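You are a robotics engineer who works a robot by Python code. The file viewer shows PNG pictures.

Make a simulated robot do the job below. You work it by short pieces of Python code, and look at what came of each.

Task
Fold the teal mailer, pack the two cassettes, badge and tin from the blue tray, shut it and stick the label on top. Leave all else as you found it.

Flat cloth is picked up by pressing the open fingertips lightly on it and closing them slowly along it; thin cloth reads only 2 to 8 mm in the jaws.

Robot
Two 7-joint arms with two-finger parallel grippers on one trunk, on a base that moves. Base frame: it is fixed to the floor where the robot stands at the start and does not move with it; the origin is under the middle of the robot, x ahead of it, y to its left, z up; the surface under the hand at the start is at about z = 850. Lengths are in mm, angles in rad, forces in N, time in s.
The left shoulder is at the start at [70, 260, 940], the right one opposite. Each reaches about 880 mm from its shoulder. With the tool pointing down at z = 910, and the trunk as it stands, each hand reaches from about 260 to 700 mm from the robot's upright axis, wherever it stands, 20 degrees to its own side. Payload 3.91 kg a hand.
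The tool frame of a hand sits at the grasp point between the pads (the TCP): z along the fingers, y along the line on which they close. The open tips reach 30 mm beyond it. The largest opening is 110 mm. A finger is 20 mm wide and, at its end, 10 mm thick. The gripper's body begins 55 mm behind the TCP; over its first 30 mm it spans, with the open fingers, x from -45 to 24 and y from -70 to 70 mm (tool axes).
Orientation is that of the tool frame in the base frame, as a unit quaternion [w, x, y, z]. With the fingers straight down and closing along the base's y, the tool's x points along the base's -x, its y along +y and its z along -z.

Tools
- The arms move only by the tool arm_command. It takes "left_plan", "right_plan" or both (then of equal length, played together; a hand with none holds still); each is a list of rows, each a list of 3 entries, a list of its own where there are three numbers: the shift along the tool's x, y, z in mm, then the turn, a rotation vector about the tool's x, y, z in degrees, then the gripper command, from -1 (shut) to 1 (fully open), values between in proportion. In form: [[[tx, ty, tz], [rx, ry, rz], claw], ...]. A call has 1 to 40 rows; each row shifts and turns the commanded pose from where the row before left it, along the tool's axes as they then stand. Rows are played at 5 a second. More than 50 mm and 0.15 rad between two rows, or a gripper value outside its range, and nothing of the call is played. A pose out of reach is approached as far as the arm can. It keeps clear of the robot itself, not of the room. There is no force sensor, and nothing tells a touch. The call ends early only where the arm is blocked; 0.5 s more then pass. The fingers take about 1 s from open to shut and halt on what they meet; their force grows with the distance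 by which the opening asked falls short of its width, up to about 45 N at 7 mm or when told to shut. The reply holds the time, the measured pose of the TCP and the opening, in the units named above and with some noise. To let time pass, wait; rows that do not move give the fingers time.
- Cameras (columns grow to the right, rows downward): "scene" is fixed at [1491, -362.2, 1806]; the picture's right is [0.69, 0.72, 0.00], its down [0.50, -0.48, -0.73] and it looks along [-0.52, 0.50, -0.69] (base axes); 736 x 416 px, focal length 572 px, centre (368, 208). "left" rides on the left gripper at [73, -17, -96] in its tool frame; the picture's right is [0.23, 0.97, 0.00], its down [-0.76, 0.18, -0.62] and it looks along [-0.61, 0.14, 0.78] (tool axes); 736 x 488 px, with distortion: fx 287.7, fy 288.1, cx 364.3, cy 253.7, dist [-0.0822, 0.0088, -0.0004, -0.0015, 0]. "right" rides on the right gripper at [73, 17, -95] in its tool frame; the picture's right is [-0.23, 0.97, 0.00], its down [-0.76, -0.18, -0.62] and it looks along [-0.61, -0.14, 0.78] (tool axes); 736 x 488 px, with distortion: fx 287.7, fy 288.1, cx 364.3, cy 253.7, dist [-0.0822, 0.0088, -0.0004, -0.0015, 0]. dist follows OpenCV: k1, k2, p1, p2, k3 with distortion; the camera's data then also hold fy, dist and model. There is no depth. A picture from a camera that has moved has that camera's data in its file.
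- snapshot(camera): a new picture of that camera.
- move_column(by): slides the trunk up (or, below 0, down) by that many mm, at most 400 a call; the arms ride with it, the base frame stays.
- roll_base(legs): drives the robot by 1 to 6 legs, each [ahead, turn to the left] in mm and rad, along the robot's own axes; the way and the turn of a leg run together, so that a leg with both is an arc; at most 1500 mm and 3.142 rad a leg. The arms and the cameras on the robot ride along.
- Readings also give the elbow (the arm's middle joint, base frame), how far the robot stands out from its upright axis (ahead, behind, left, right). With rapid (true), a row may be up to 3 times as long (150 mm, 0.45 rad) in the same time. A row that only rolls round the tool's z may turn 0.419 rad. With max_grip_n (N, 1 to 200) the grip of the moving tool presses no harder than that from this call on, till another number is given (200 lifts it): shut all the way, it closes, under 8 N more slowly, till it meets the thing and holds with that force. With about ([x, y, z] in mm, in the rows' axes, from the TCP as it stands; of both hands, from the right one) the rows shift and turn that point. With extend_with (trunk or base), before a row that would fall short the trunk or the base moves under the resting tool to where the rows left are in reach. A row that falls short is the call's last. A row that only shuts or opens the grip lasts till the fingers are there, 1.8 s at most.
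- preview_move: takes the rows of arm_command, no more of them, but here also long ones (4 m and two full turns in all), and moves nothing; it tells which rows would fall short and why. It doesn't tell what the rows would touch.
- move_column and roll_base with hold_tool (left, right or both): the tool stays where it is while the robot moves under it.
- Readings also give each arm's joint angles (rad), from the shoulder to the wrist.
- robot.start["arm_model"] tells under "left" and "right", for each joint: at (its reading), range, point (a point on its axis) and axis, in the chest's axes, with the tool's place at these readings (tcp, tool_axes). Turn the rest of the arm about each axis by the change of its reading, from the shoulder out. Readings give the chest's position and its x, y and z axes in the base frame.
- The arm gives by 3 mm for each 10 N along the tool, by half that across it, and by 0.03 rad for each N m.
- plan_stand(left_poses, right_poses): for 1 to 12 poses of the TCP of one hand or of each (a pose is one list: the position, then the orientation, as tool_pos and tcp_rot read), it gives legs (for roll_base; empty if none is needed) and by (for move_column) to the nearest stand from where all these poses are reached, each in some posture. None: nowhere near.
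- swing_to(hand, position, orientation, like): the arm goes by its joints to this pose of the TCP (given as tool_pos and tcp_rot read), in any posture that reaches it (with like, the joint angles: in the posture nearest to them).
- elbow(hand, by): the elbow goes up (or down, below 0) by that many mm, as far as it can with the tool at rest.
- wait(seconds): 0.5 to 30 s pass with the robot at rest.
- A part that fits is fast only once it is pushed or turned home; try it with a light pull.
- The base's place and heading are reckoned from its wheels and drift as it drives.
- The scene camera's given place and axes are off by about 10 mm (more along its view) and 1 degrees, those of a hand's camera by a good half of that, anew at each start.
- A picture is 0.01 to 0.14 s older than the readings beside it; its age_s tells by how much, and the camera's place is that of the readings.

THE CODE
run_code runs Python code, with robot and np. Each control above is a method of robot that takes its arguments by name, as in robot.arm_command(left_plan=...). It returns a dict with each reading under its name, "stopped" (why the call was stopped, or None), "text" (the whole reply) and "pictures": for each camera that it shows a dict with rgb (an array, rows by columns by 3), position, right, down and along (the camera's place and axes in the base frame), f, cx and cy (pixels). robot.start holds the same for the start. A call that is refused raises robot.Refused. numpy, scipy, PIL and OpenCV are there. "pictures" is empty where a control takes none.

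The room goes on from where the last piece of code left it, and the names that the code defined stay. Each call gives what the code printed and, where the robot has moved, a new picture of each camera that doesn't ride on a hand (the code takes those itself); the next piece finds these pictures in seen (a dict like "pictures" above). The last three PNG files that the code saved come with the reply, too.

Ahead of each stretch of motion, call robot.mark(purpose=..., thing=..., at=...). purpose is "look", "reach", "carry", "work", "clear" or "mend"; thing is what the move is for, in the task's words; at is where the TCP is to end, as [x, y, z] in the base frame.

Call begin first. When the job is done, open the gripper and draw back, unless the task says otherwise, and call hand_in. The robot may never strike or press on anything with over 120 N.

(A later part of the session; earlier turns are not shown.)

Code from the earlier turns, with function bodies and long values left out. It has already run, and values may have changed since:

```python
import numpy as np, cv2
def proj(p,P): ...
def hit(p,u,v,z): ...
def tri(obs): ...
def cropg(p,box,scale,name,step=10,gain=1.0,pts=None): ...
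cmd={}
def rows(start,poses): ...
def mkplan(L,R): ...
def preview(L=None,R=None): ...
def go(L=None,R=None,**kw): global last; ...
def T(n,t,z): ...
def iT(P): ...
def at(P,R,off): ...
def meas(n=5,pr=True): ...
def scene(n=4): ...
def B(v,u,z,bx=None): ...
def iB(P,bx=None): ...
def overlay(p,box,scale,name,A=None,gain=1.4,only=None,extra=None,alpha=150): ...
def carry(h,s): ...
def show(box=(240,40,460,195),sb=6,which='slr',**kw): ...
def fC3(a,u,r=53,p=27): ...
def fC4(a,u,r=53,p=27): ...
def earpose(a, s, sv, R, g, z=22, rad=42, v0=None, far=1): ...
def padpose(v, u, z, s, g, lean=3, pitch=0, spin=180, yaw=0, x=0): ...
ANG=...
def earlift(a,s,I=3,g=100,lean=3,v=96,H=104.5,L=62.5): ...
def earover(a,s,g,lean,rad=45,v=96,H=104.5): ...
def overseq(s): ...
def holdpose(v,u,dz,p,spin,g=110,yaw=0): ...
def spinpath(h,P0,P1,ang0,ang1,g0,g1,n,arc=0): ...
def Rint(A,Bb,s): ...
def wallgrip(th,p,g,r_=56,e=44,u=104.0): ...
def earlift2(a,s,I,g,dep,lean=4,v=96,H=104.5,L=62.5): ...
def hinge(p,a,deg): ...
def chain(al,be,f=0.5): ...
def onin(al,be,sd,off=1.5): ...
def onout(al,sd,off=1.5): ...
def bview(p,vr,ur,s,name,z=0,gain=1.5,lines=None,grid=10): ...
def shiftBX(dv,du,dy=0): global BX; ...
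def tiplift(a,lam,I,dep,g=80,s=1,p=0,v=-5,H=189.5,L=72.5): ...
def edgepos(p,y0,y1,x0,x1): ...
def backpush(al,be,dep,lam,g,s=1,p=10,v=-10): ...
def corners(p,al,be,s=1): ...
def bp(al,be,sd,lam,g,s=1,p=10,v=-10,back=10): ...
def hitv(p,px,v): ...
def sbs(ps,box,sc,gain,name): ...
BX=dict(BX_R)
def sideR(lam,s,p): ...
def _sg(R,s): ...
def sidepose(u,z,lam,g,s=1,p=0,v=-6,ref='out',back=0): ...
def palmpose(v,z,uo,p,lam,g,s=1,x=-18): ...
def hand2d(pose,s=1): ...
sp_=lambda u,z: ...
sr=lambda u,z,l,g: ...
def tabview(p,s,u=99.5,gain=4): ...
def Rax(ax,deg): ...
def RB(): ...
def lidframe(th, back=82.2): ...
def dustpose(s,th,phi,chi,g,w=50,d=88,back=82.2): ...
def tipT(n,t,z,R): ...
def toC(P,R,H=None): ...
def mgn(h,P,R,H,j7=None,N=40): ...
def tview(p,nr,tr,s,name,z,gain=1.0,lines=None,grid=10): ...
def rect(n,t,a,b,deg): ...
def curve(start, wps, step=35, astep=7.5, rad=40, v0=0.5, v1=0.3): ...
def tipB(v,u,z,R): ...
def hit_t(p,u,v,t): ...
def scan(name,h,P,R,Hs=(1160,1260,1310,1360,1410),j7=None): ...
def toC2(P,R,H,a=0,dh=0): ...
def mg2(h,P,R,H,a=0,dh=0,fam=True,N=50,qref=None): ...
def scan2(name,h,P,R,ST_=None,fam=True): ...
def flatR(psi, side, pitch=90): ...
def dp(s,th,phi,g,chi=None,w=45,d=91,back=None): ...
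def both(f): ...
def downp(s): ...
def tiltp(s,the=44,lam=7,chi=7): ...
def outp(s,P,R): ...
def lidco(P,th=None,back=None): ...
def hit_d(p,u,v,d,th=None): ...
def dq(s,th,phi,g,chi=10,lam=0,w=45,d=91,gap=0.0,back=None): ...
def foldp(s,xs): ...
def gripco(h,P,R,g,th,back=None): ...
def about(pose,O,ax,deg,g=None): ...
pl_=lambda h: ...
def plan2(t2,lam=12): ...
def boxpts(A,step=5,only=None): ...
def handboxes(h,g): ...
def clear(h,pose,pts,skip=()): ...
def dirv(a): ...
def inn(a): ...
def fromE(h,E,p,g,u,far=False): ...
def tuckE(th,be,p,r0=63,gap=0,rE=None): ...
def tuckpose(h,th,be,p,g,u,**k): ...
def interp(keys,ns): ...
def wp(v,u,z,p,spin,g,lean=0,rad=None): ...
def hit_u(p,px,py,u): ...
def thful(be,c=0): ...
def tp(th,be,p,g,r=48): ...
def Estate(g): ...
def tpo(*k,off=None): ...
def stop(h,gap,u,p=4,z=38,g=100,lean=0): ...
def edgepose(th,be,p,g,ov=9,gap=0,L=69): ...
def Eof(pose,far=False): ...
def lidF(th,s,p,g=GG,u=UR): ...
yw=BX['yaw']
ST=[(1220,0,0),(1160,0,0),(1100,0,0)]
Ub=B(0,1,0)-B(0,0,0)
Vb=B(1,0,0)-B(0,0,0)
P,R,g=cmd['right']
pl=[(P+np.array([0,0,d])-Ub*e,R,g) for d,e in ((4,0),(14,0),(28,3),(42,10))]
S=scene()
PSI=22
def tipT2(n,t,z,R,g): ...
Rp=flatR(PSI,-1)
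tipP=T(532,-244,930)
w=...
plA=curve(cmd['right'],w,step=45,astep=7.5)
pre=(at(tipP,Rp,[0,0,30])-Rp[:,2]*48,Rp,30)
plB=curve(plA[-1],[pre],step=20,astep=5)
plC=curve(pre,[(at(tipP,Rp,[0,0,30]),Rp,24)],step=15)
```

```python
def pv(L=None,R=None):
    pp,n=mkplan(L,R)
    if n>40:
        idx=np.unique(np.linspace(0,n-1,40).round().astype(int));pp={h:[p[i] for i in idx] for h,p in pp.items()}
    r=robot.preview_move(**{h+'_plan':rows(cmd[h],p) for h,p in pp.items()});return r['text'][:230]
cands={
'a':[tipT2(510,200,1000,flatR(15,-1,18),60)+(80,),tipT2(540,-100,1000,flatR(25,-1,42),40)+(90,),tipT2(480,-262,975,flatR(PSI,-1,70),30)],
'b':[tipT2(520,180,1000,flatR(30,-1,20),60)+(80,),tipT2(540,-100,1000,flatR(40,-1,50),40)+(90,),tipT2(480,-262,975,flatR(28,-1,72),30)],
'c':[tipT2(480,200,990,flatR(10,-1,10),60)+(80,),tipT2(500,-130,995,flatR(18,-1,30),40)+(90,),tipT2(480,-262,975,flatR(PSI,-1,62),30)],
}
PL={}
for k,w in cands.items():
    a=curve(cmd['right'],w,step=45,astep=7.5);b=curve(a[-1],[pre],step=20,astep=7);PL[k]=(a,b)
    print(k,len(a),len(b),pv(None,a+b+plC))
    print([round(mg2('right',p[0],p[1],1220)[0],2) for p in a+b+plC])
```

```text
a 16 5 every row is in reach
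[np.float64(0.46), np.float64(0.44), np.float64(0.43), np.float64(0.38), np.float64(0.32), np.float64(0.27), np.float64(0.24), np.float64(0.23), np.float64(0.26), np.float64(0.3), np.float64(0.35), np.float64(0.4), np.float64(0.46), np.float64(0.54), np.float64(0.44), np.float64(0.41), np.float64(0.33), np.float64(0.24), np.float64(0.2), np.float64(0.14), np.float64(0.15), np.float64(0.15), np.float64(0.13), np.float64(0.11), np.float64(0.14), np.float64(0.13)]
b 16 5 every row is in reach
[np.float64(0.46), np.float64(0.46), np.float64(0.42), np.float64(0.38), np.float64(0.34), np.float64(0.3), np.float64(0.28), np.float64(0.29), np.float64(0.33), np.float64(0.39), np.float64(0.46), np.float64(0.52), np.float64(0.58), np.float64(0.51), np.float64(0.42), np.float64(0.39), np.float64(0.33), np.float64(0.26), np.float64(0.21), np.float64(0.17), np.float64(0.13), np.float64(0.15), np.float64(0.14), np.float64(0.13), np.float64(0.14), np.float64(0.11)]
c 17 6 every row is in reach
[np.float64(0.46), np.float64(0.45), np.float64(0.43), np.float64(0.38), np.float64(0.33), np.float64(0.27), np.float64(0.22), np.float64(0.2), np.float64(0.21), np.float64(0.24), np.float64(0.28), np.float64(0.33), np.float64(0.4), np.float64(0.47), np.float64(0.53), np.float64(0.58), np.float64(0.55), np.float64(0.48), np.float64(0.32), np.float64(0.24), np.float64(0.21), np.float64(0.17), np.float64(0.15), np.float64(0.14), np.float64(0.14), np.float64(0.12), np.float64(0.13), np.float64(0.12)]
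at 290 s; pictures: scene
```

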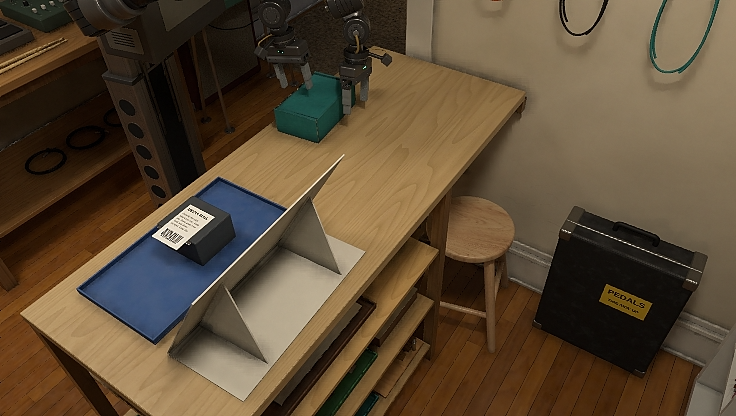

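```python
a,b=PL['a']
robot.mark(purpose='reach',thing='label',at=[float(x) for x in at(tipP,Rp,[0,0,30])])
r=go(None,a)
S=scene(8);M=meas();print(r['right_elbow'])
pA=M['right'][2]
LC=[T(501.6,-142,930),T(580.5,-141.4,930),T(581.7,-256,930),T(504,-256,930)]
cropg(pA,(0,0,736,488),2,'right.png',50,1.0,proj(pA,LC))
print(proj(pA,LC).round(1))
```

```text
left [457.8 540.3 930.5] err [0.  1.  1.6] rot [ 0.  -0.2 -0. ] open 100.0 q [ 1.71 -0.04 -2.08  1.05 -0.97  0.43 -0.41]
right [ 506.9 -163.4  987.5] err [ 2.8 -1.5  2.2] rot [-0.1 -0.1  0.4] open 30.4 q [ 2.14  2.18 -2.15  1.84 -0.47  0.27 -0.47]
t 293.4 stopped None chest [-108.2, 259.8, 1219.8]
left T [568.7 422.9 930.1] err [0.02 2.31 1.15] rot [-0.03 -0.22 -0.  ]
right T [ 456.7 -275.7  988.2] err [ 2.85 -3.1   2.97] rot [-0.1  -0.03  0.24]
[62.6, -307.6, 1101.0]
[[413.6 252.5]
 [377.8 195.1]
 [371.7  91.2]
 [425.6 154.6]]
at 293 s; pictures: scene, right.png
```

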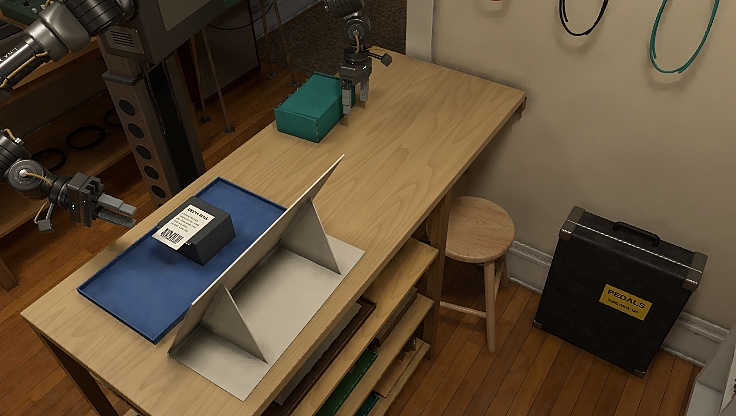

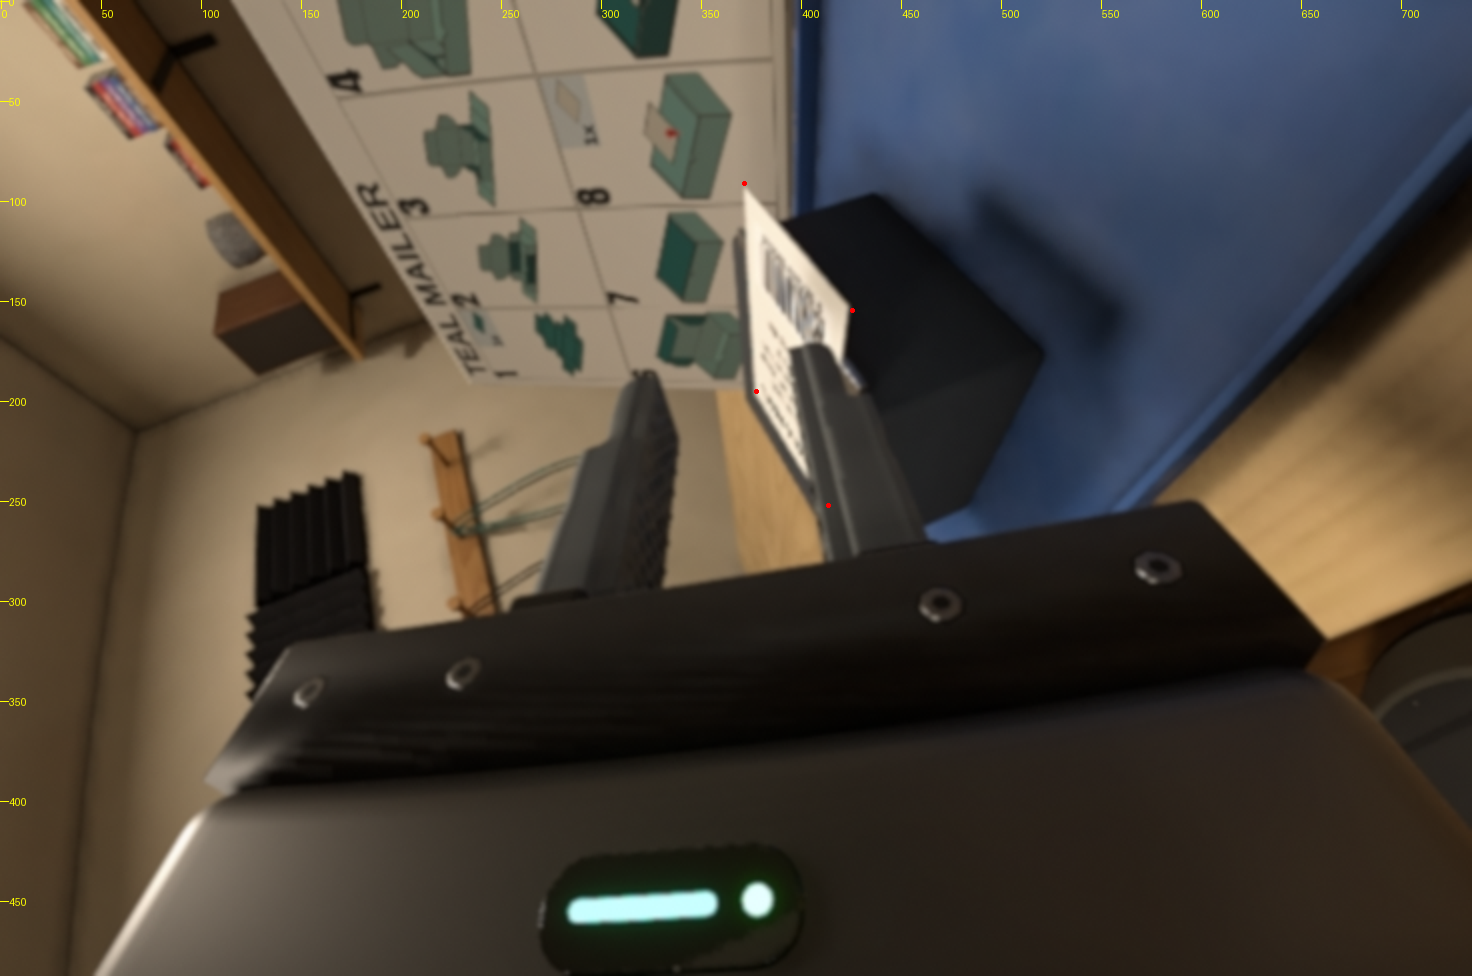

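```python
cropg(pA,(355,80,455,210),10,'c1.png',10,1.2,proj(pA,LC))
cropg(S,(145,195,225,255),16,'c2.png',5,0.9,proj(S,LC))
print(proj(S,LC).round(1))
```

```text
[[189.5 204.1]
 [214.8 217.1]
 [176.  249.8]
 [151.  235.2]]
at 293 s; pictures: c1.png, c2.png
```

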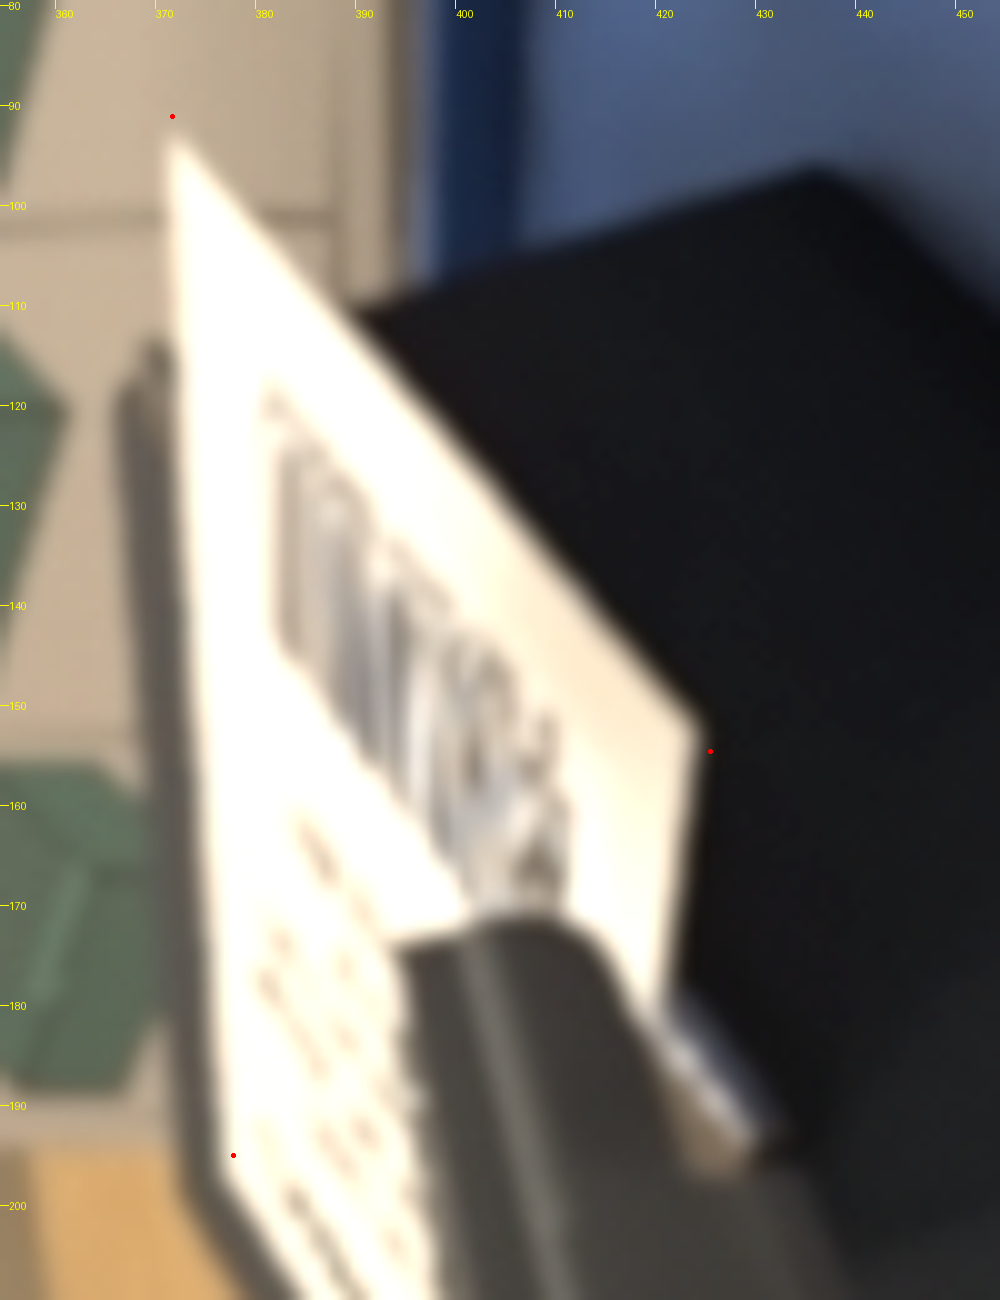

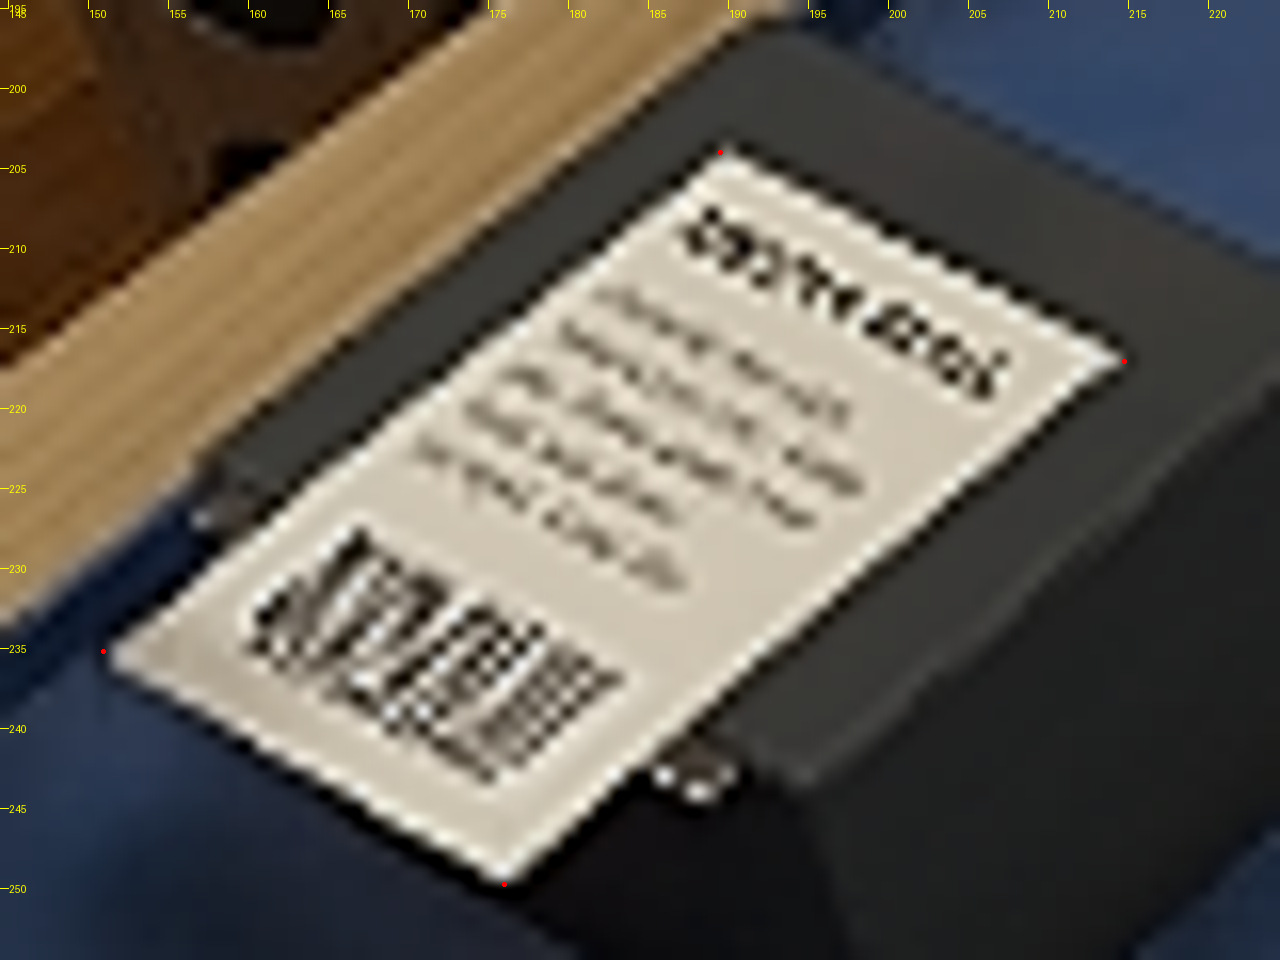

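```python
for nm,a_,s_ in(('BR',(371.6,92.5),(176,249.7)),('FR',(424.5,152),(150.9,235.6)),('BL',(377,197.3),(214.8,217.1))):
    X,e=tri([(pA,*a_),(S,*s_)]);print(nm,iT(X).round(1),e,iT(hit(pA,*a_,930)).round(1))
for nm,a_,s_ in(('bar',(430.5,193),(156.8,227.3)),):
    X,e=tri([(pA,*a_),(S,*s_)]);print(nm,iT(X).round(1),e)
off=T(1.5,-2,1.5)
pre=(at(tipP,Rp,[0,0,30])-Rp[:,2]*45-off,Rp,26)
b=curve(cmd['right'],[pre],step=20,astep=7)
print(pv(None,b))
r=go(None,b)
M=meas();pB_=M['right'][2]
cropg(pB_,(0,0,736,488),2,'right.png',50,1.2,proj(pB_,LC))
cropg(pB_,(300,70,440,280),6,'c1.png',10,1.4,proj(pB_,LC))
```

```text
BR [ 581.3 -255.6  930.2] [array([ 0.2, -0.5]), array([ 0. , -0.2])] [ 582.1 -254.7  930. ]
FR [ 505.1 -257.1  930.3] [array([-0.1,  0.2]), array([-0.,  0.])] [ 505.5 -256.9  930. ]
BL [ 579.8 -140.5  930.7] [array([ 0.5, -1.1]), array([-0. , -0.6])] [ 583.1 -135.1  930. ]
bar [ 494.2 -231.7  928.7] [array([ 0.4, -0.8]), array([ 0. , -0.3])]
every row is in reach
left [457.8 540.2 930.5] err [0.  0.9 1.6] rot [ 0.  -0.2 -0. ] open 100.0 q [ 1.71 -0.04 -2.08  1.05 -0.97  0.43 -0.41]
right [ 511.5 -158.7  929.9] err [ 1.1 -0.9  1.4] rot [0.1 0.1 0.1] open 26.1 q [ 2.44  2.34 -2.5   1.62 -0.22  0.56 -0.69]
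t 295.2 stopped None chest [-108.3, 259.7, 1219.8]
left T [568.6 422.9 930.2] err [-0.1   2.25  1.24] rot [-0.02 -0.22 -0.  ]
right T [ 462.8 -271.9  930.6] err [ 1.82 -1.76  2.08] rot [-0.1   0.07  0.01]
at 295 s; pictures: scene, right.png, c1.png
```

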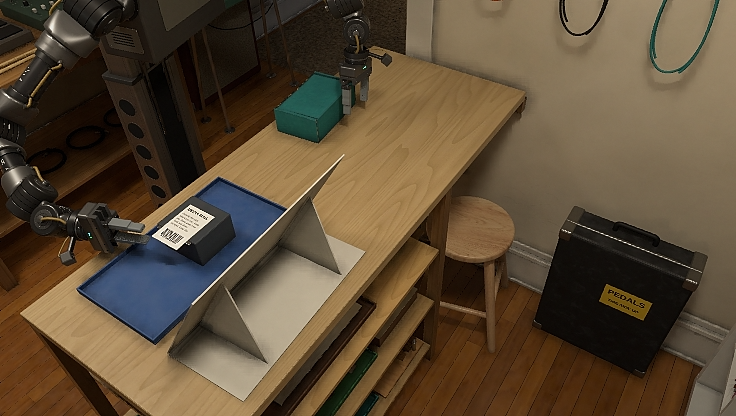

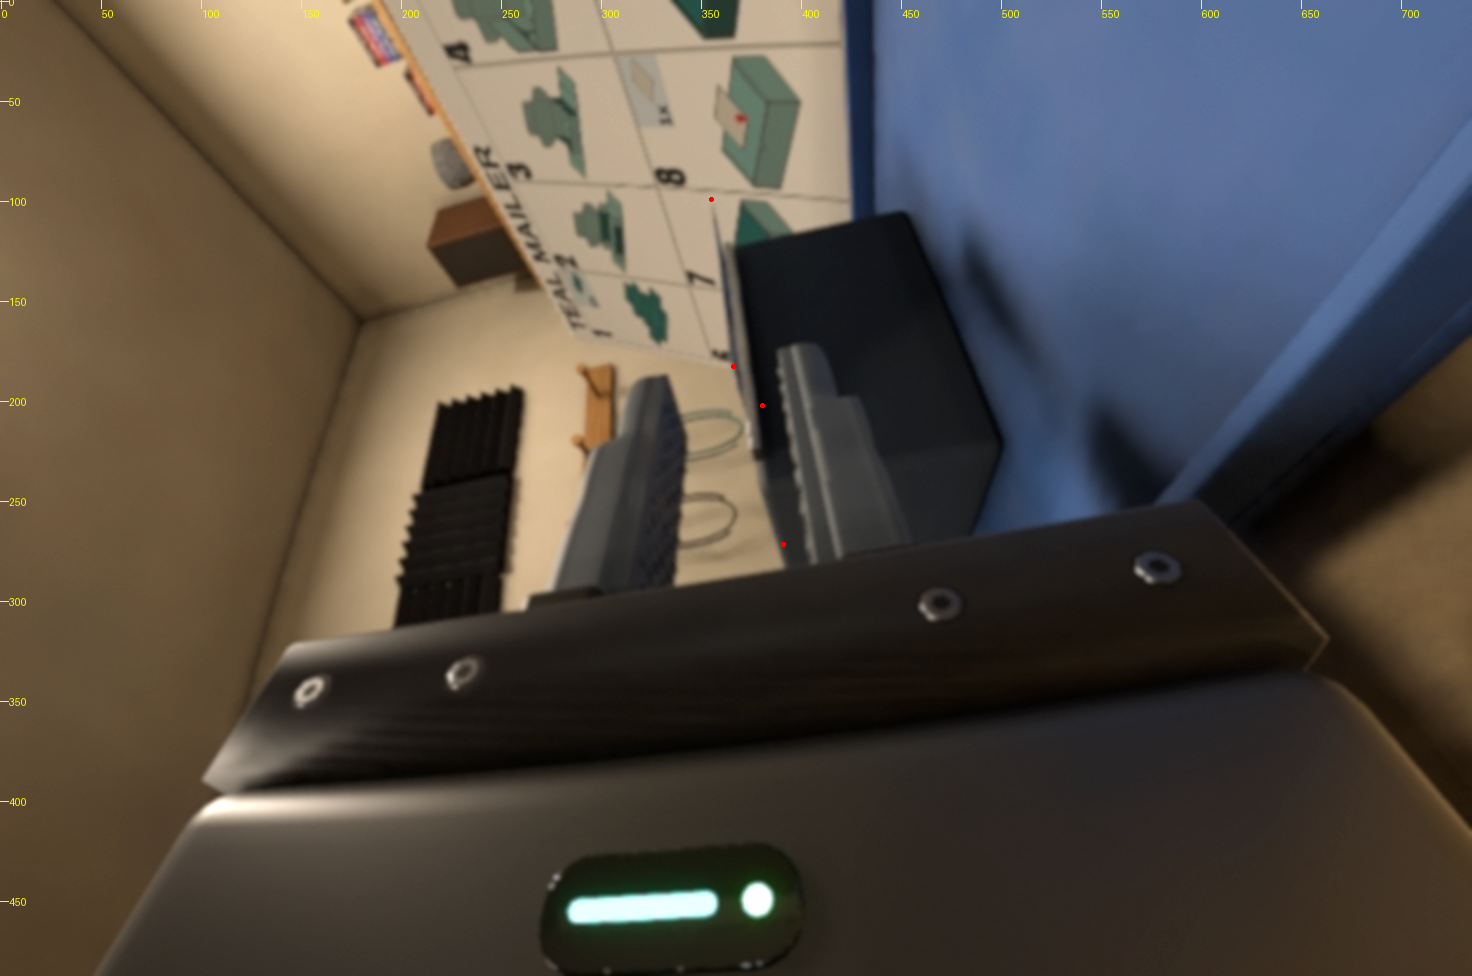

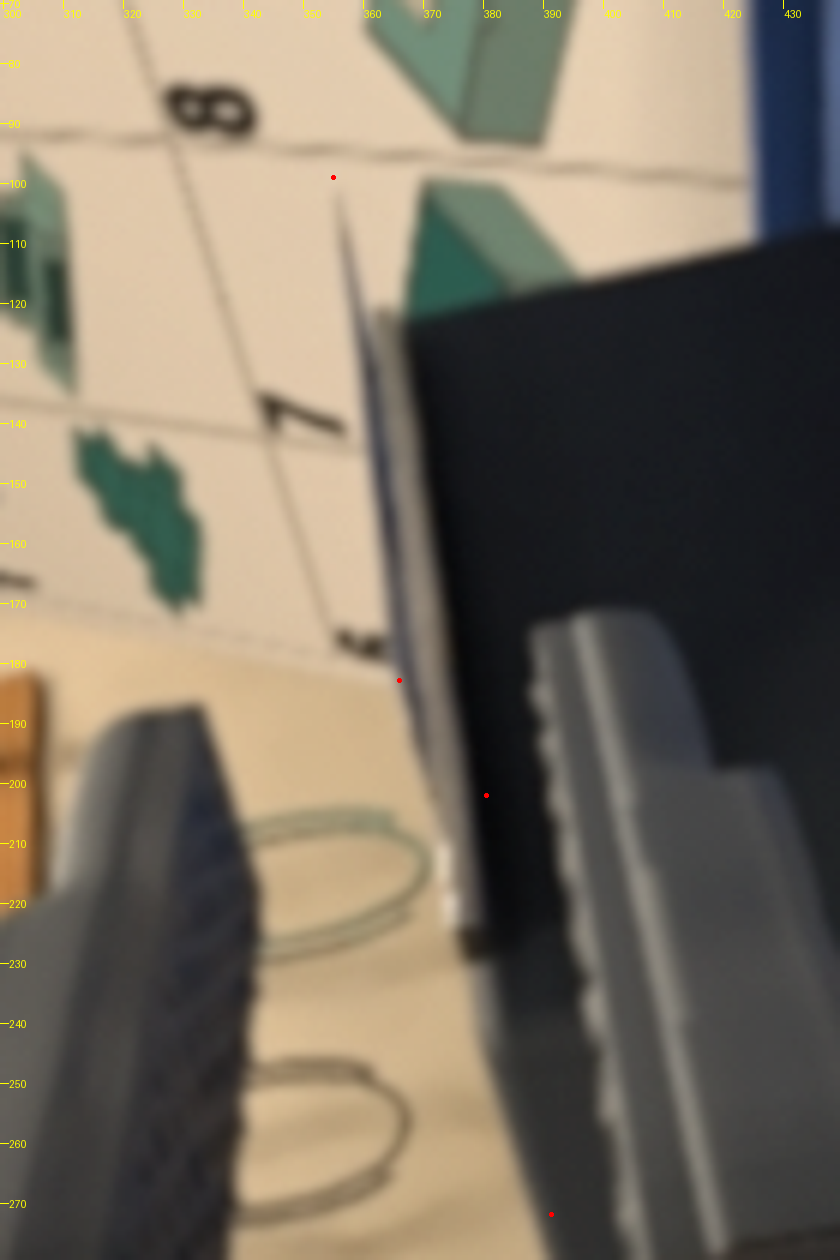

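```python
tipP=T(532,-245,930.3);off=T(1.7,-1.8,2.0)
grip=(at(tipP,Rp,[0,0,30])-off,Rp,22)
plC=curve(cmd['right'],[grip],step=16)
shut=(grip[0],grip[1],0)
Nn=T(1,0,0);piv=T(540,-138,930)-off
peel=[about(shut,piv,Nn,-a_) for a_ in(1.5,4,7,10,13)]
print([iT(p[0]+p[1][:,2]*30).round(0) for p in peel])
psq=PSI+90+BX['yaw']-0.9
Rq=Rax(Ub,-9)@flatR(psq,-1)
hover=(tipB(42,-60,112,Rq),Rq,0)
for nm,w in {'a':[tipT2(540,-225,1000,Rax(Nn,-10)@flatR(28,-1),0)+(30,),tipT2(560,0,1010,flatR(70,-1),0)+(90,),tipT2(530,210,990,Rax(Ub,-5)@flatR(108,-1),0)+(60,),hover]}.items():
    c=curve(peel[-1],w,step=42,astep=7.5)
    print(nm,len(c),pv(None,plC+[shut]+peel+c))
    print([float(round(mg2('right',p[0],p[1],1220)[0],2)) for p in peel+c])
```

```text
[array([ 530., -243.,  931.]), array([ 530., -243.,  936.]), array([ 530., -242.,  941.]), array([ 530., -242.,  947.]), array([ 530., -240.,  952.])]
a 17 right hand would fall short: row 16, 17, 18, 19, 20, 21, 22, 23, 24, 25, 26, 27, 28 (row 16: joint 1, 3 at its end (1 is at the shoulder); short by 11.0 mm and 0.035 rad; another posture of the arm reaches the last pose; with exte
[0.13, 0.14, 0.15, 0.16, 0.17, 0.21, 0.23, 0.14, 0.08, -1.0, -1.0, -1.0, 0.9, 0.92, 0.95, 1.01, 0.96, 0.9, 0.89, 0.89, 0.88, 0.87]
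at 295 s; pictures: scene
```

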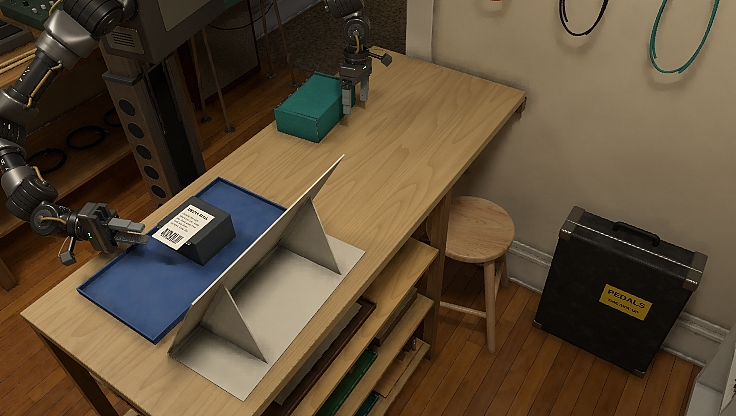

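```python
def carry(pm,psm,z,n=545):
    return [tipT2(535,-228,1000,Rax(Nn,-10)@flatR(26,-1,78),0)+(30,),tipT2(n,-20,z,flatR(psm,-1,pm),0)+(90,),tipT2(530,200,1000,Rax(Ub,-5)@flatR(103,-1,80),0)+(60,),hover]
for key in [(70,60,1020),(60,60,1020),(50,60,1020),(70,75,1050),(60,75,1020)]:
    c=curve(peel[-1],carry(*key),step=42,astep=7.5)
    print(key,len(c),pv(None,plC+[shut]+peel+c))
    print([float(round(mg2('right',p[0],p[1],1220)[0],2)) for p in c])
```

```text
(70, 60, 1020) 17 every row is in reach
[0.22, 0.3, 0.38, 0.47, 0.6, 0.6, 0.62, 0.65, 0.71, 0.77, 0.82, 0.89, 0.97, 1.03, 0.96, 0.91, 0.87]
(60, 60, 1020) 17 every row is in reach
[0.24, 0.3, 0.52, 0.59, 0.57, 0.58, 0.59, 0.63, 0.69, 0.73, 0.8, 0.87, 0.96, 1.03, 0.96, 0.91, 0.87]
(50, 60, 1020) 18 every row is in reach
[0.24, 0.3, 0.48, 0.58, 0.56, 0.55, 0.57, 0.6, 0.64, 0.68, 0.74, 0.81, 0.88, 0.96, 1.02, 0.96, 0.91, 0.86]
(70, 75, 1050) 18 every row is in reach
[0.22, 0.31, 0.44, 0.58, 0.67, 0.71, 0.73, 0.75, 0.79, 0.82, 0.84, 0.87, 0.92, 0.97, 1.03, 0.96, 0.91, 0.87]
(60, 75, 1020) 18 every row is in reach
[0.2, 0.29, 0.47, 0.66, 0.67, 0.69, 0.71, 0.74, 0.78, 0.8, 0.82, 0.86, 0.91, 0.97, 1.03, 0.96, 0.91, 0.86]
at 295 s; pictures: scene
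```

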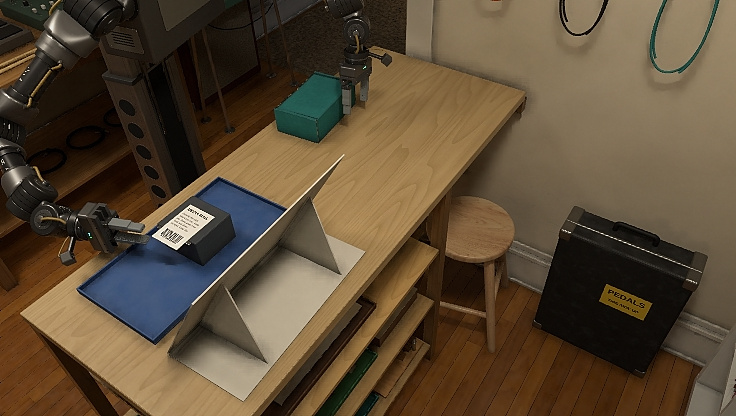

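```python
robot.mark(purpose='reach',thing='label',at=[float(x) for x in grip[0]])
r=go(None,plC+[shut])
S=scene(8);M=meas();pC_=M['right'][2];G0=M['right'][:2]
cropg(pC_,(280,20,480,300),4,'c1.png',20,1.4,proj(pC_,LC))
cropg(S,(100,190,240,280),9,'c2.png',10,1.0,proj(S,LC))
```

```text
left [457.8 539.9 930.7] err [0.  0.6 1.8] rot [ 0.  -0.2 -0. ] open 100.0 q [ 1.71 -0.04 -2.08  1.05 -0.97  0.43 -0.41]
right [ 548.5 -135.1  931.1] err [ 1.2 -2.   2.8] rot [ 0.2 -0.2  0.2] open 0.4 q [ 2.61  2.34 -2.56  1.57 -0.3   0.49 -0.74]
t 297.1 stopped None chest [-108.2, 257.4, 1219.5]
left T [568.5 422.6 930.3] err [-0.17  1.99  1.33] rot [-0.01 -0.23 -0.02]
right T [ 504.1 -257.2  930.1] err [ 1.65 -2.76  1.79] rot [ 0.08 -0.2   0.12]
at 297 s; pictures: scene, c1.png, c2.png
```

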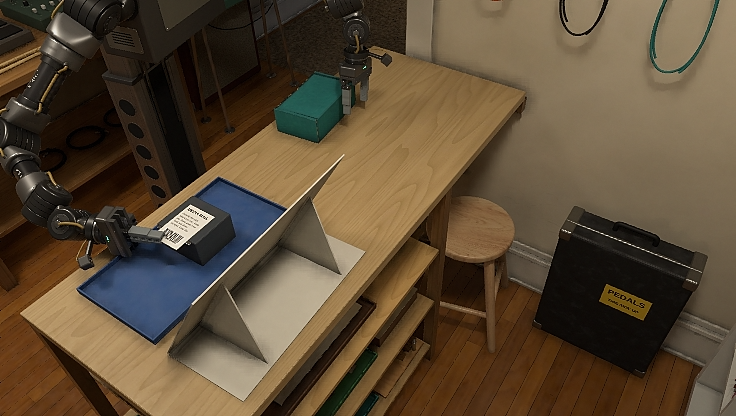

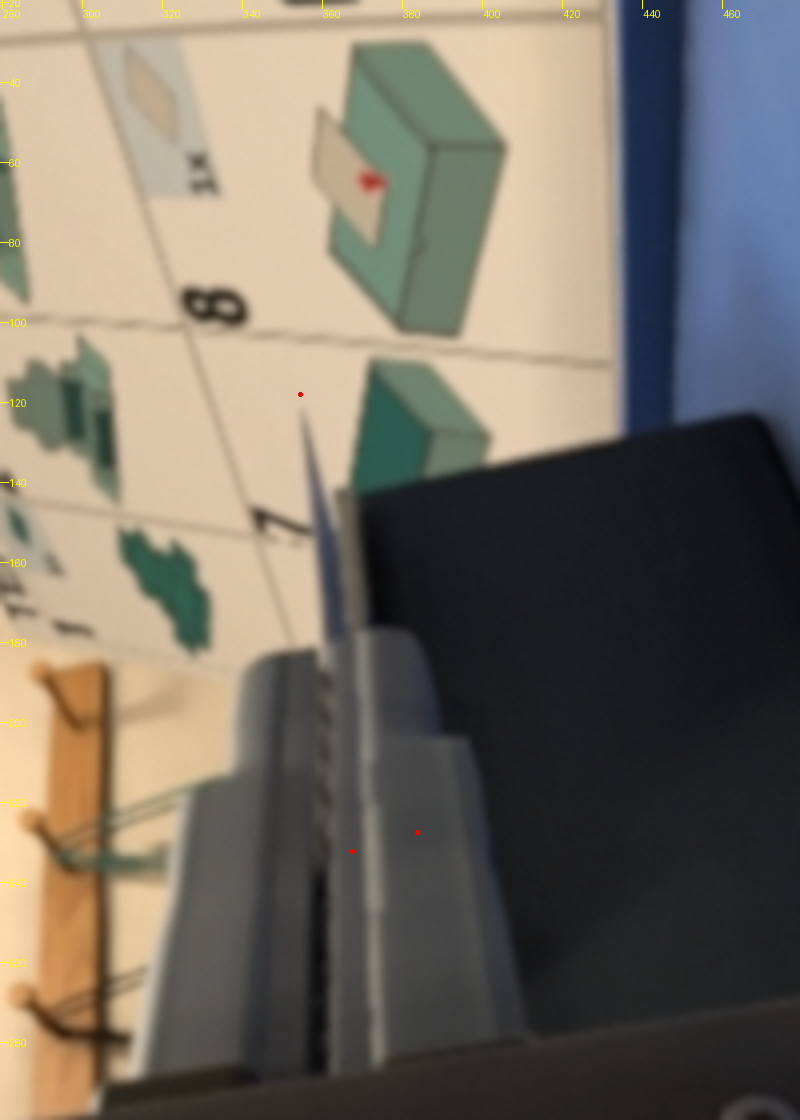

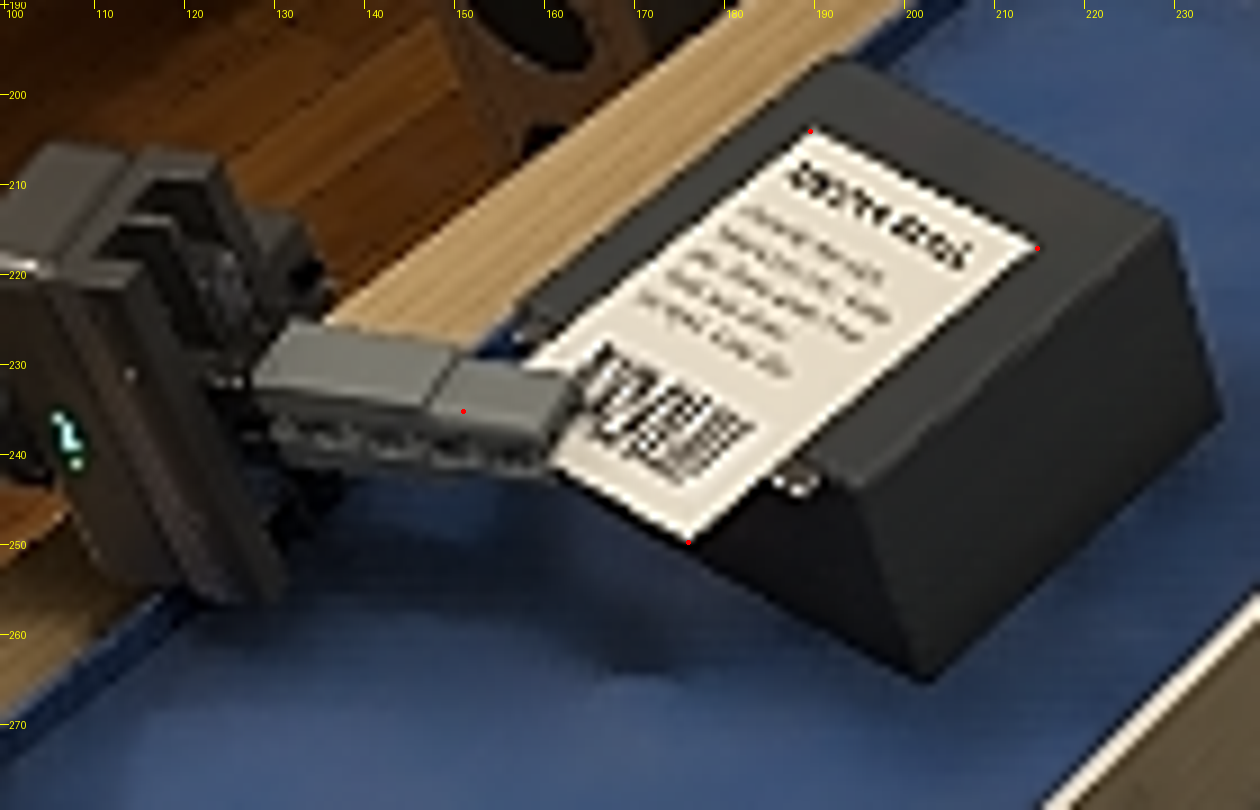

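```python
LC=[T(502.5,-141.8,930.3),T(580,-141,930.3),T(581.3,-255.7,930.3),T(504.6,-256.8,930.3)]
LT=[G0[1].T@(c-G0[0]) for c in LC];print(np.round(LT,1))
def labW(pose): return [pose[0]+pose[1]@q for q in LT]
t_=pv(None,peel);print(t_)
if t_.startswith('every'):
    robot.mark(purpose='work',thing='label',at=[float(x) for x in peel[-1][0]])
    r=go(None,peel)
    S=scene(8);M=meas();pD_=M['right'][2]
    cropg(pD_,(280,20,480,300),4,'c1.png',20,1.4,proj(pD_,labW(M['right'])))
    cropg(S,(100,180,240,280),9,'c2.png',10,1.0,proj(S,labW(M['right'])))
```

```text
[[-107.5   -0.    41.9]
 [ -79.1    0.2  114. ]
 [  27.7    0.1   72. ]
 [  -0.2   -0.2    0.6]]
every row is in reach
left [457.7 540.3 930.5] err [-0.1  1.   1.6] rot [ 0.  -0.2 -0. ] open 100.0 q [ 1.71 -0.04 -2.08  1.05 -0.97  0.43 -0.41]
right [ 548.9 -129.1  956.8] err [2.3 1.  1.9] rot [-0.1  0.   0.2] open 0.3 q [ 2.5   2.26 -2.51  1.69 -0.29  0.36 -0.85]
t 298.6 stopped None chest [-108.2, 257.6, 1219.4]
left T [568.6 423.  930.2] err [-0.08  2.33  1.25] rot [-0.03 -0.22  0.  ]
right T [ 505.2 -252.6  956.5] err [ 2.72 -1.25  1.63] rot [-0.1   0.    0.08]
at 299 s; pictures: scene, c1.png, c2.png
```

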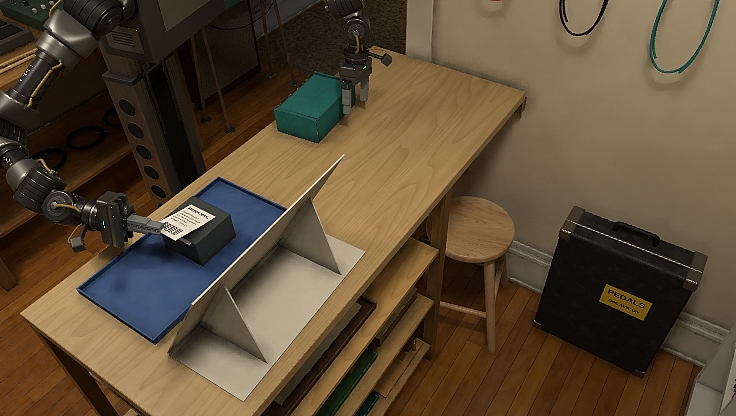

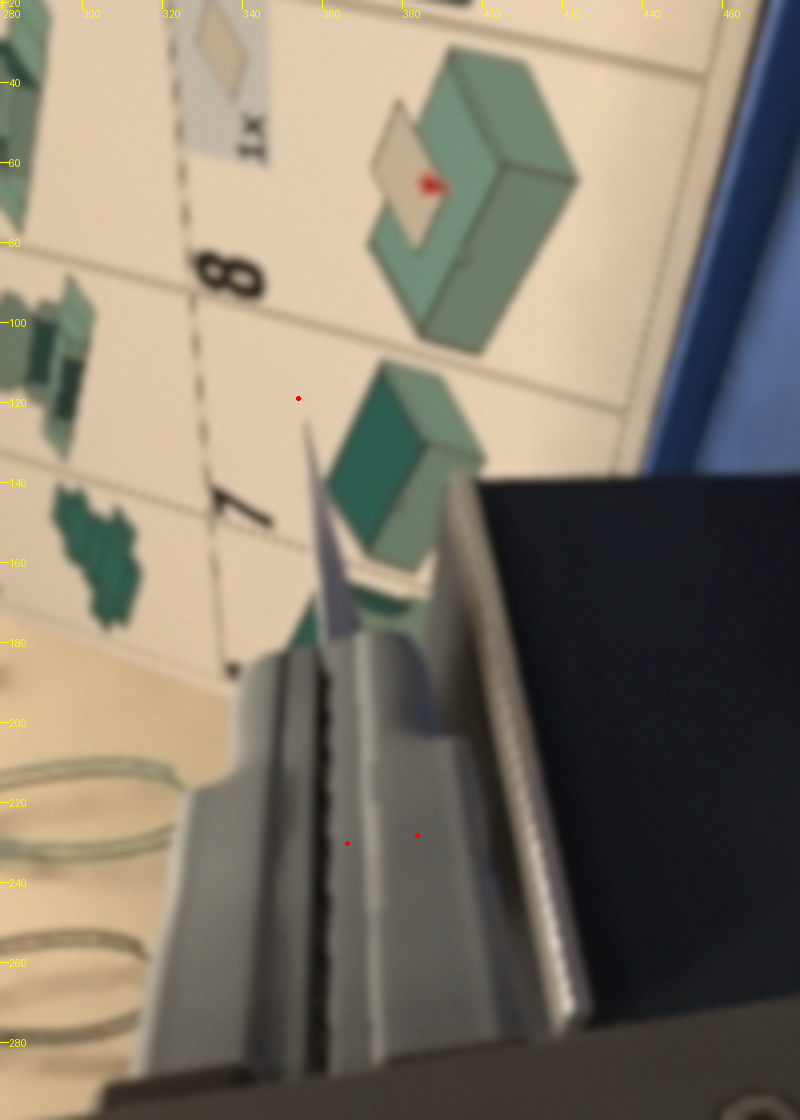

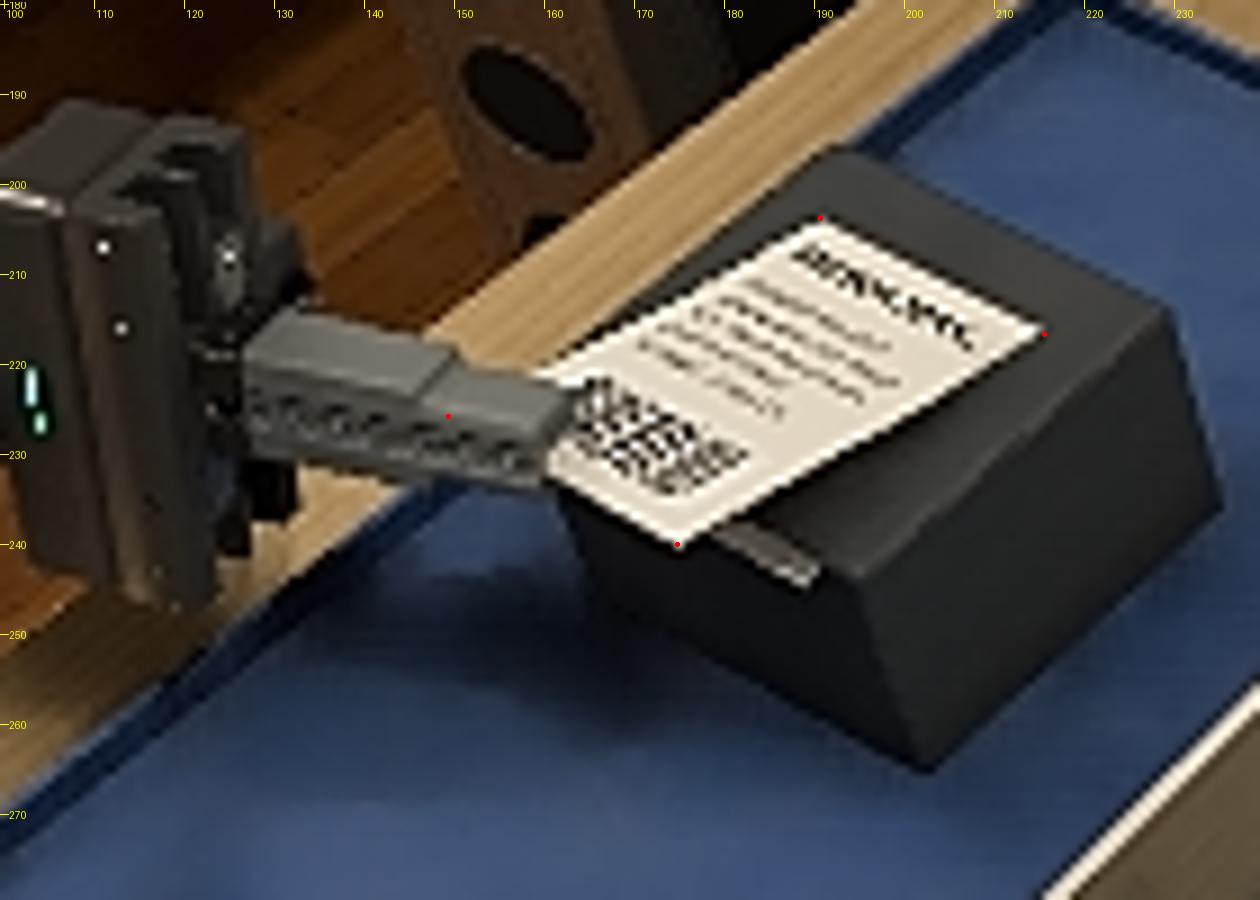

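```python
Zv=np.array([0,0,1.]);LTa=np.array(LT)
eL=(LTa[3]+LTa[2]-LTa[0]-LTa[1]);eL[1]=0;eL/=np.linalg.norm(eL)   # header -> barcode, tool axes
upT=np.array([0,-1.,0]);eW=np.cross(upT,eL);hd=(LTa[0]+LTa[1])/2
print(eL,eW,hd)
def putpose(v,u,z,tilt=11,g=0,yaw=0):
    Q=Rax(Zv,yaw)@Rax(Ub,-tilt);R=np.c_[Q@Vb,Q@Ub,Q@Zv]@np.c_[eL,eW,upT].T
    return (B(v,u,z)-R@hd,R,g)
fin=putpose(-56,-20,71.5)
print('label',[iB(x).round(1) for x in labW(fin)],'tip',iB(fin[0]+fin[1][:,2]*30).round(1))
ANG.update(lid=91.7,tuck=88,front=89.5)
PTS=boxpts(ANG,step=3,only=['lid','out','in','back','front'])
print('finger-box',clear('right',fin,PTS),clear('right',fin,PTS,skip=('f+u',)))
hover=putpose(-56,-20,88)
w=[tipT2(535,-228,1000,Rax(Nn,-10)@flatR(26,-1,78),0)+(30,),tipT2(545,-20,1020,flatR(62,-1,68),0)+(90,),(hover[0]-Ub*125+Zv*22+Vb*5,Rax(Zv,-8)@hover[1],0,60),hover]
plR=curve(cmd['right'],w,step=42,astep=7.5)
print(iB(cmd['left'][0]+cmd['left'][1][:,2]*30).round(1))
plL=curve(cmd['left'],[wp(108,25,118,4,180,80,lean=-8,rad=40),wp(-36,-20,128,14,180,40)],step=22,astep=4)
print(len(plR),len(plL))
ll=plL+[plL[-1]]*(len(plR)-len(plL))
for a_,b_ in zip(ll,plR):
    c4=np.array(labW(b_));X=np.array([c4[0]+(c4[1]-c4[0])*i+(c4[3]-c4[0])*j for i in np.linspace(0,1,15) for j in np.linspace(0,1,20)]);XB_=np.array([iB(x) for x in X])
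    print(iT(b_[0]).round(0),'lab zmin %.0f nmax %.0f'%(X[:,2].min(),max(iT(x)[0] for x in c4)),'L-lab',clear('left',a_,(XB_,np.array(['lab']*len(X))))[0],'L-box',clear('left',a_,PTS)[0],'R-box',clear('right',b_,PTS)[0])
print(pv(ll,plR))
```

```text
[ 0.93186704  0.         -0.36279998] [0.36279998 0.         0.93186704] [-93.302671     0.0865674   77.98583773]
label [array([-56.2, -58.8,  71.6]), array([-55.8,  18.8,  71.4]), array([56.8, 18.4, 93.4]), array([ 56.7, -58.4,  93.7])] tip [ 46.4 -30.9  91.5]
finger-box (4.8, 'f+u', 'lid') (8.4, 'f+', 'lid')
[112.4  29.2  46. ]
18 12
[ 505. -247.  976.] lab zmin 943 nmax 582 L-lab 488.7 L-box 30.4 R-box 487.1
[ 509. -231. 1005.] lab zmin 961 nmax 585 L-lab 471.4 L-box 32.2 R-box 481.0
[ 514. -194. 1014.] lab zmin 968 nmax 588 L-lab 428.1 L-box 34.4 R-box 447.4
[ 519. -155. 1018.] lab zmin 973 nmax 589 L-lab 379.8 L-box 37.9 R-box 408.1
[ 523. -116. 1023.] lab zmin 977 nmax 590 L-lab 329.4 L-box 40.2 R-box 369.7
[ 528.  -77. 1025.] lab zmin 981 nmax 589 L-lab 280.8 L-box 44.6 R-box 331.9
[ 531.  -39. 1024.] lab zmin 984 nmax 587 L-lab 236.3 L-box 47.2 R-box 295.2
[ 534.   -3. 1022.] lab zmin 985 nmax 583 L-lab 196.9 L-box 49.7 R-box 259.6
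[ 537.   32. 1017.] lab zmin 984 nmax 579 L-lab 163.2 L-box 52.2 R-box 225.4
[ 539.   65. 1011.] lab zmin 981 nmax 574 L-lab 136.8 L-box 54.4 R-box 192.5
[ 541.   98. 1004.] lab zmin 978 nmax 568 L-lab 113.0 L-box 55.7 R-box 160.2
[543. 130. 998.] lab zmin 974 nmax 562 L-lab 88.0 L-box 56.6 R-box 128.6
[544. 166. 992.] lab zmin 969 nmax 555 L-lab 63.2 L-box 56.6 R-box 95.1
[543. 206. 984.] lab zmin 962 nmax 545 L-lab 35.8 L-box 56.6 R-box 59.6
[539. 246. 977.] lab zmin 955 nmax 538 L-lab 23.9 L-box 56.6 R-box 35.3
[533. 282. 970.] lab zmin 948 nmax 533 L-lab 28.9 L-box 56.6 R-box 25.7
[529. 306. 966.] lab zmin 944 nmax 529 L-lab 32.5 L-box 56.6 R-box 23.3
[527. 321. 964.] lab zmin 941 nmax 526 L-lab 34.8 L-box 56.6 R-box 10.4
every row is in reach
at 299 s; pictures: scene
```

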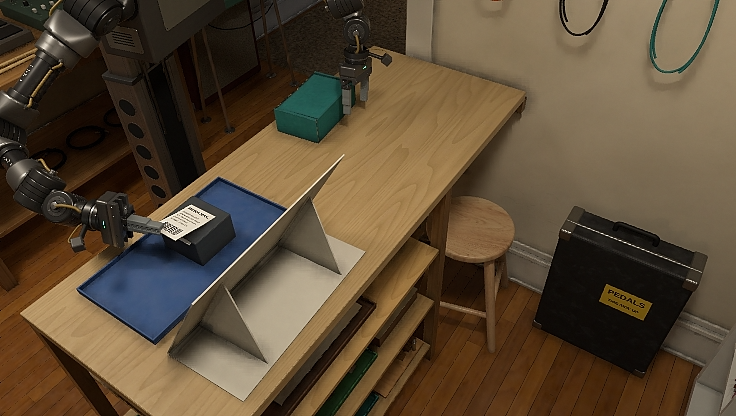

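```python
UL=-22.5
fin=putpose(-56,UL,71.5);hover=putpose(-56,UL,88)
for nm,ps in(('fin',fin),('hover',hover)):
    print(nm,[ (k,clear('right',ps,PTS,skip=tuple(j for j in handboxes('right',0) if j!=k))[0]) for k in handboxes('right',0)])
w=[tipT2(535,-228,1000,Rax(Nn,-10)@flatR(26,-1,78),0)+(30,),tipT2(545,-20,1020,flatR(62,-1,68),0)+(90,),(hover[0]-Ub*125+Zv*22+Vb*5,Rax(Zv,-8)@hover[1],0,60),hover]
plR=curve(cmd['right'],w,step=42,astep=7.5)
plL=curve(cmd['left'],[wp(108,25,118,4,180,80,lean=-8,rad=40),wp(-36,UL,126,14,180,40)],step=20,astep=4)
ll=plL+[plL[-1]]*(len(plR)-len(plL))
t_=pv(ll,plR);print(t_,len(plL),len(plR))
if t_.startswith('every'):
    robot.mark(purpose='carry',thing='label',at=[float(x) for x in fin[0]])
    r=go(ll,plR)
    S=scene(8);M=meas();lw=labW(M['right'])
    print([iB(x).round(1) for x in lw])
    overlay(S,(255,40,385,165),9,'c1.png',extra=lw,gain=1.2)
    overlay(M['left'][2],(0,0,736,400),2,'left.png',extra=lw,gain=1.2)
    overlay(M['right'][2],(0,0,736,400),2,'right.png',extra=lw,gain=1.2)
```

```text
fin [('f+', 8.4), ('f+u', 4.8), ('f-', 18.3), ('f-u', 19.6), ('palm', 11.6), ('bulge', 11.6), ('cam', 46.7), ('wrist', 61.6)]
hover [('f+', 24.9), ('f+u', 21.3), ('f-', 34.8), ('f-u', 36.1), ('palm', 12.8), ('bulge', 19.6), ('cam', 49.7), ('wrist', 62.8)]
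every row is in reach 13 18
left [ 332.1  432.8 1009.4] err [-0.7  0.8  0.8] rot [ 0.2 -0.2 -0. ] open 40.0 q [ 1.96 -0.09 -1.87  1.81 -1.22  0.06  0.24]
right [440.5 429.6 964.3] err [ 0.1 -0.7  0.7] rot [-0.1  0.   0. ] open 0.3 q [ 1.32  0.52 -1.96  1.2   0.34  1.12 -0.39]
t 302.6 stopped None chest [-108.3, 259.3, 1215.1]
left T [ 422.6  347.6 1009.7] err [0.06 2.9  1.04] rot [ 0.3  -0.18  0.08]
right T [527.5 317.5 964.7] err [ 0.61 -1.01  1.15] rot [-0.05  0.04 -0.03]
[array([-55.7, -62.3,  89.3]), array([-55.3,  15.2,  89.1]), array([ 57.3,  14.8, 111. ]), array([ 57.2, -61.9, 111.4])]
at 303 s; pictures: scene, c1.png, left.png, right.png
```

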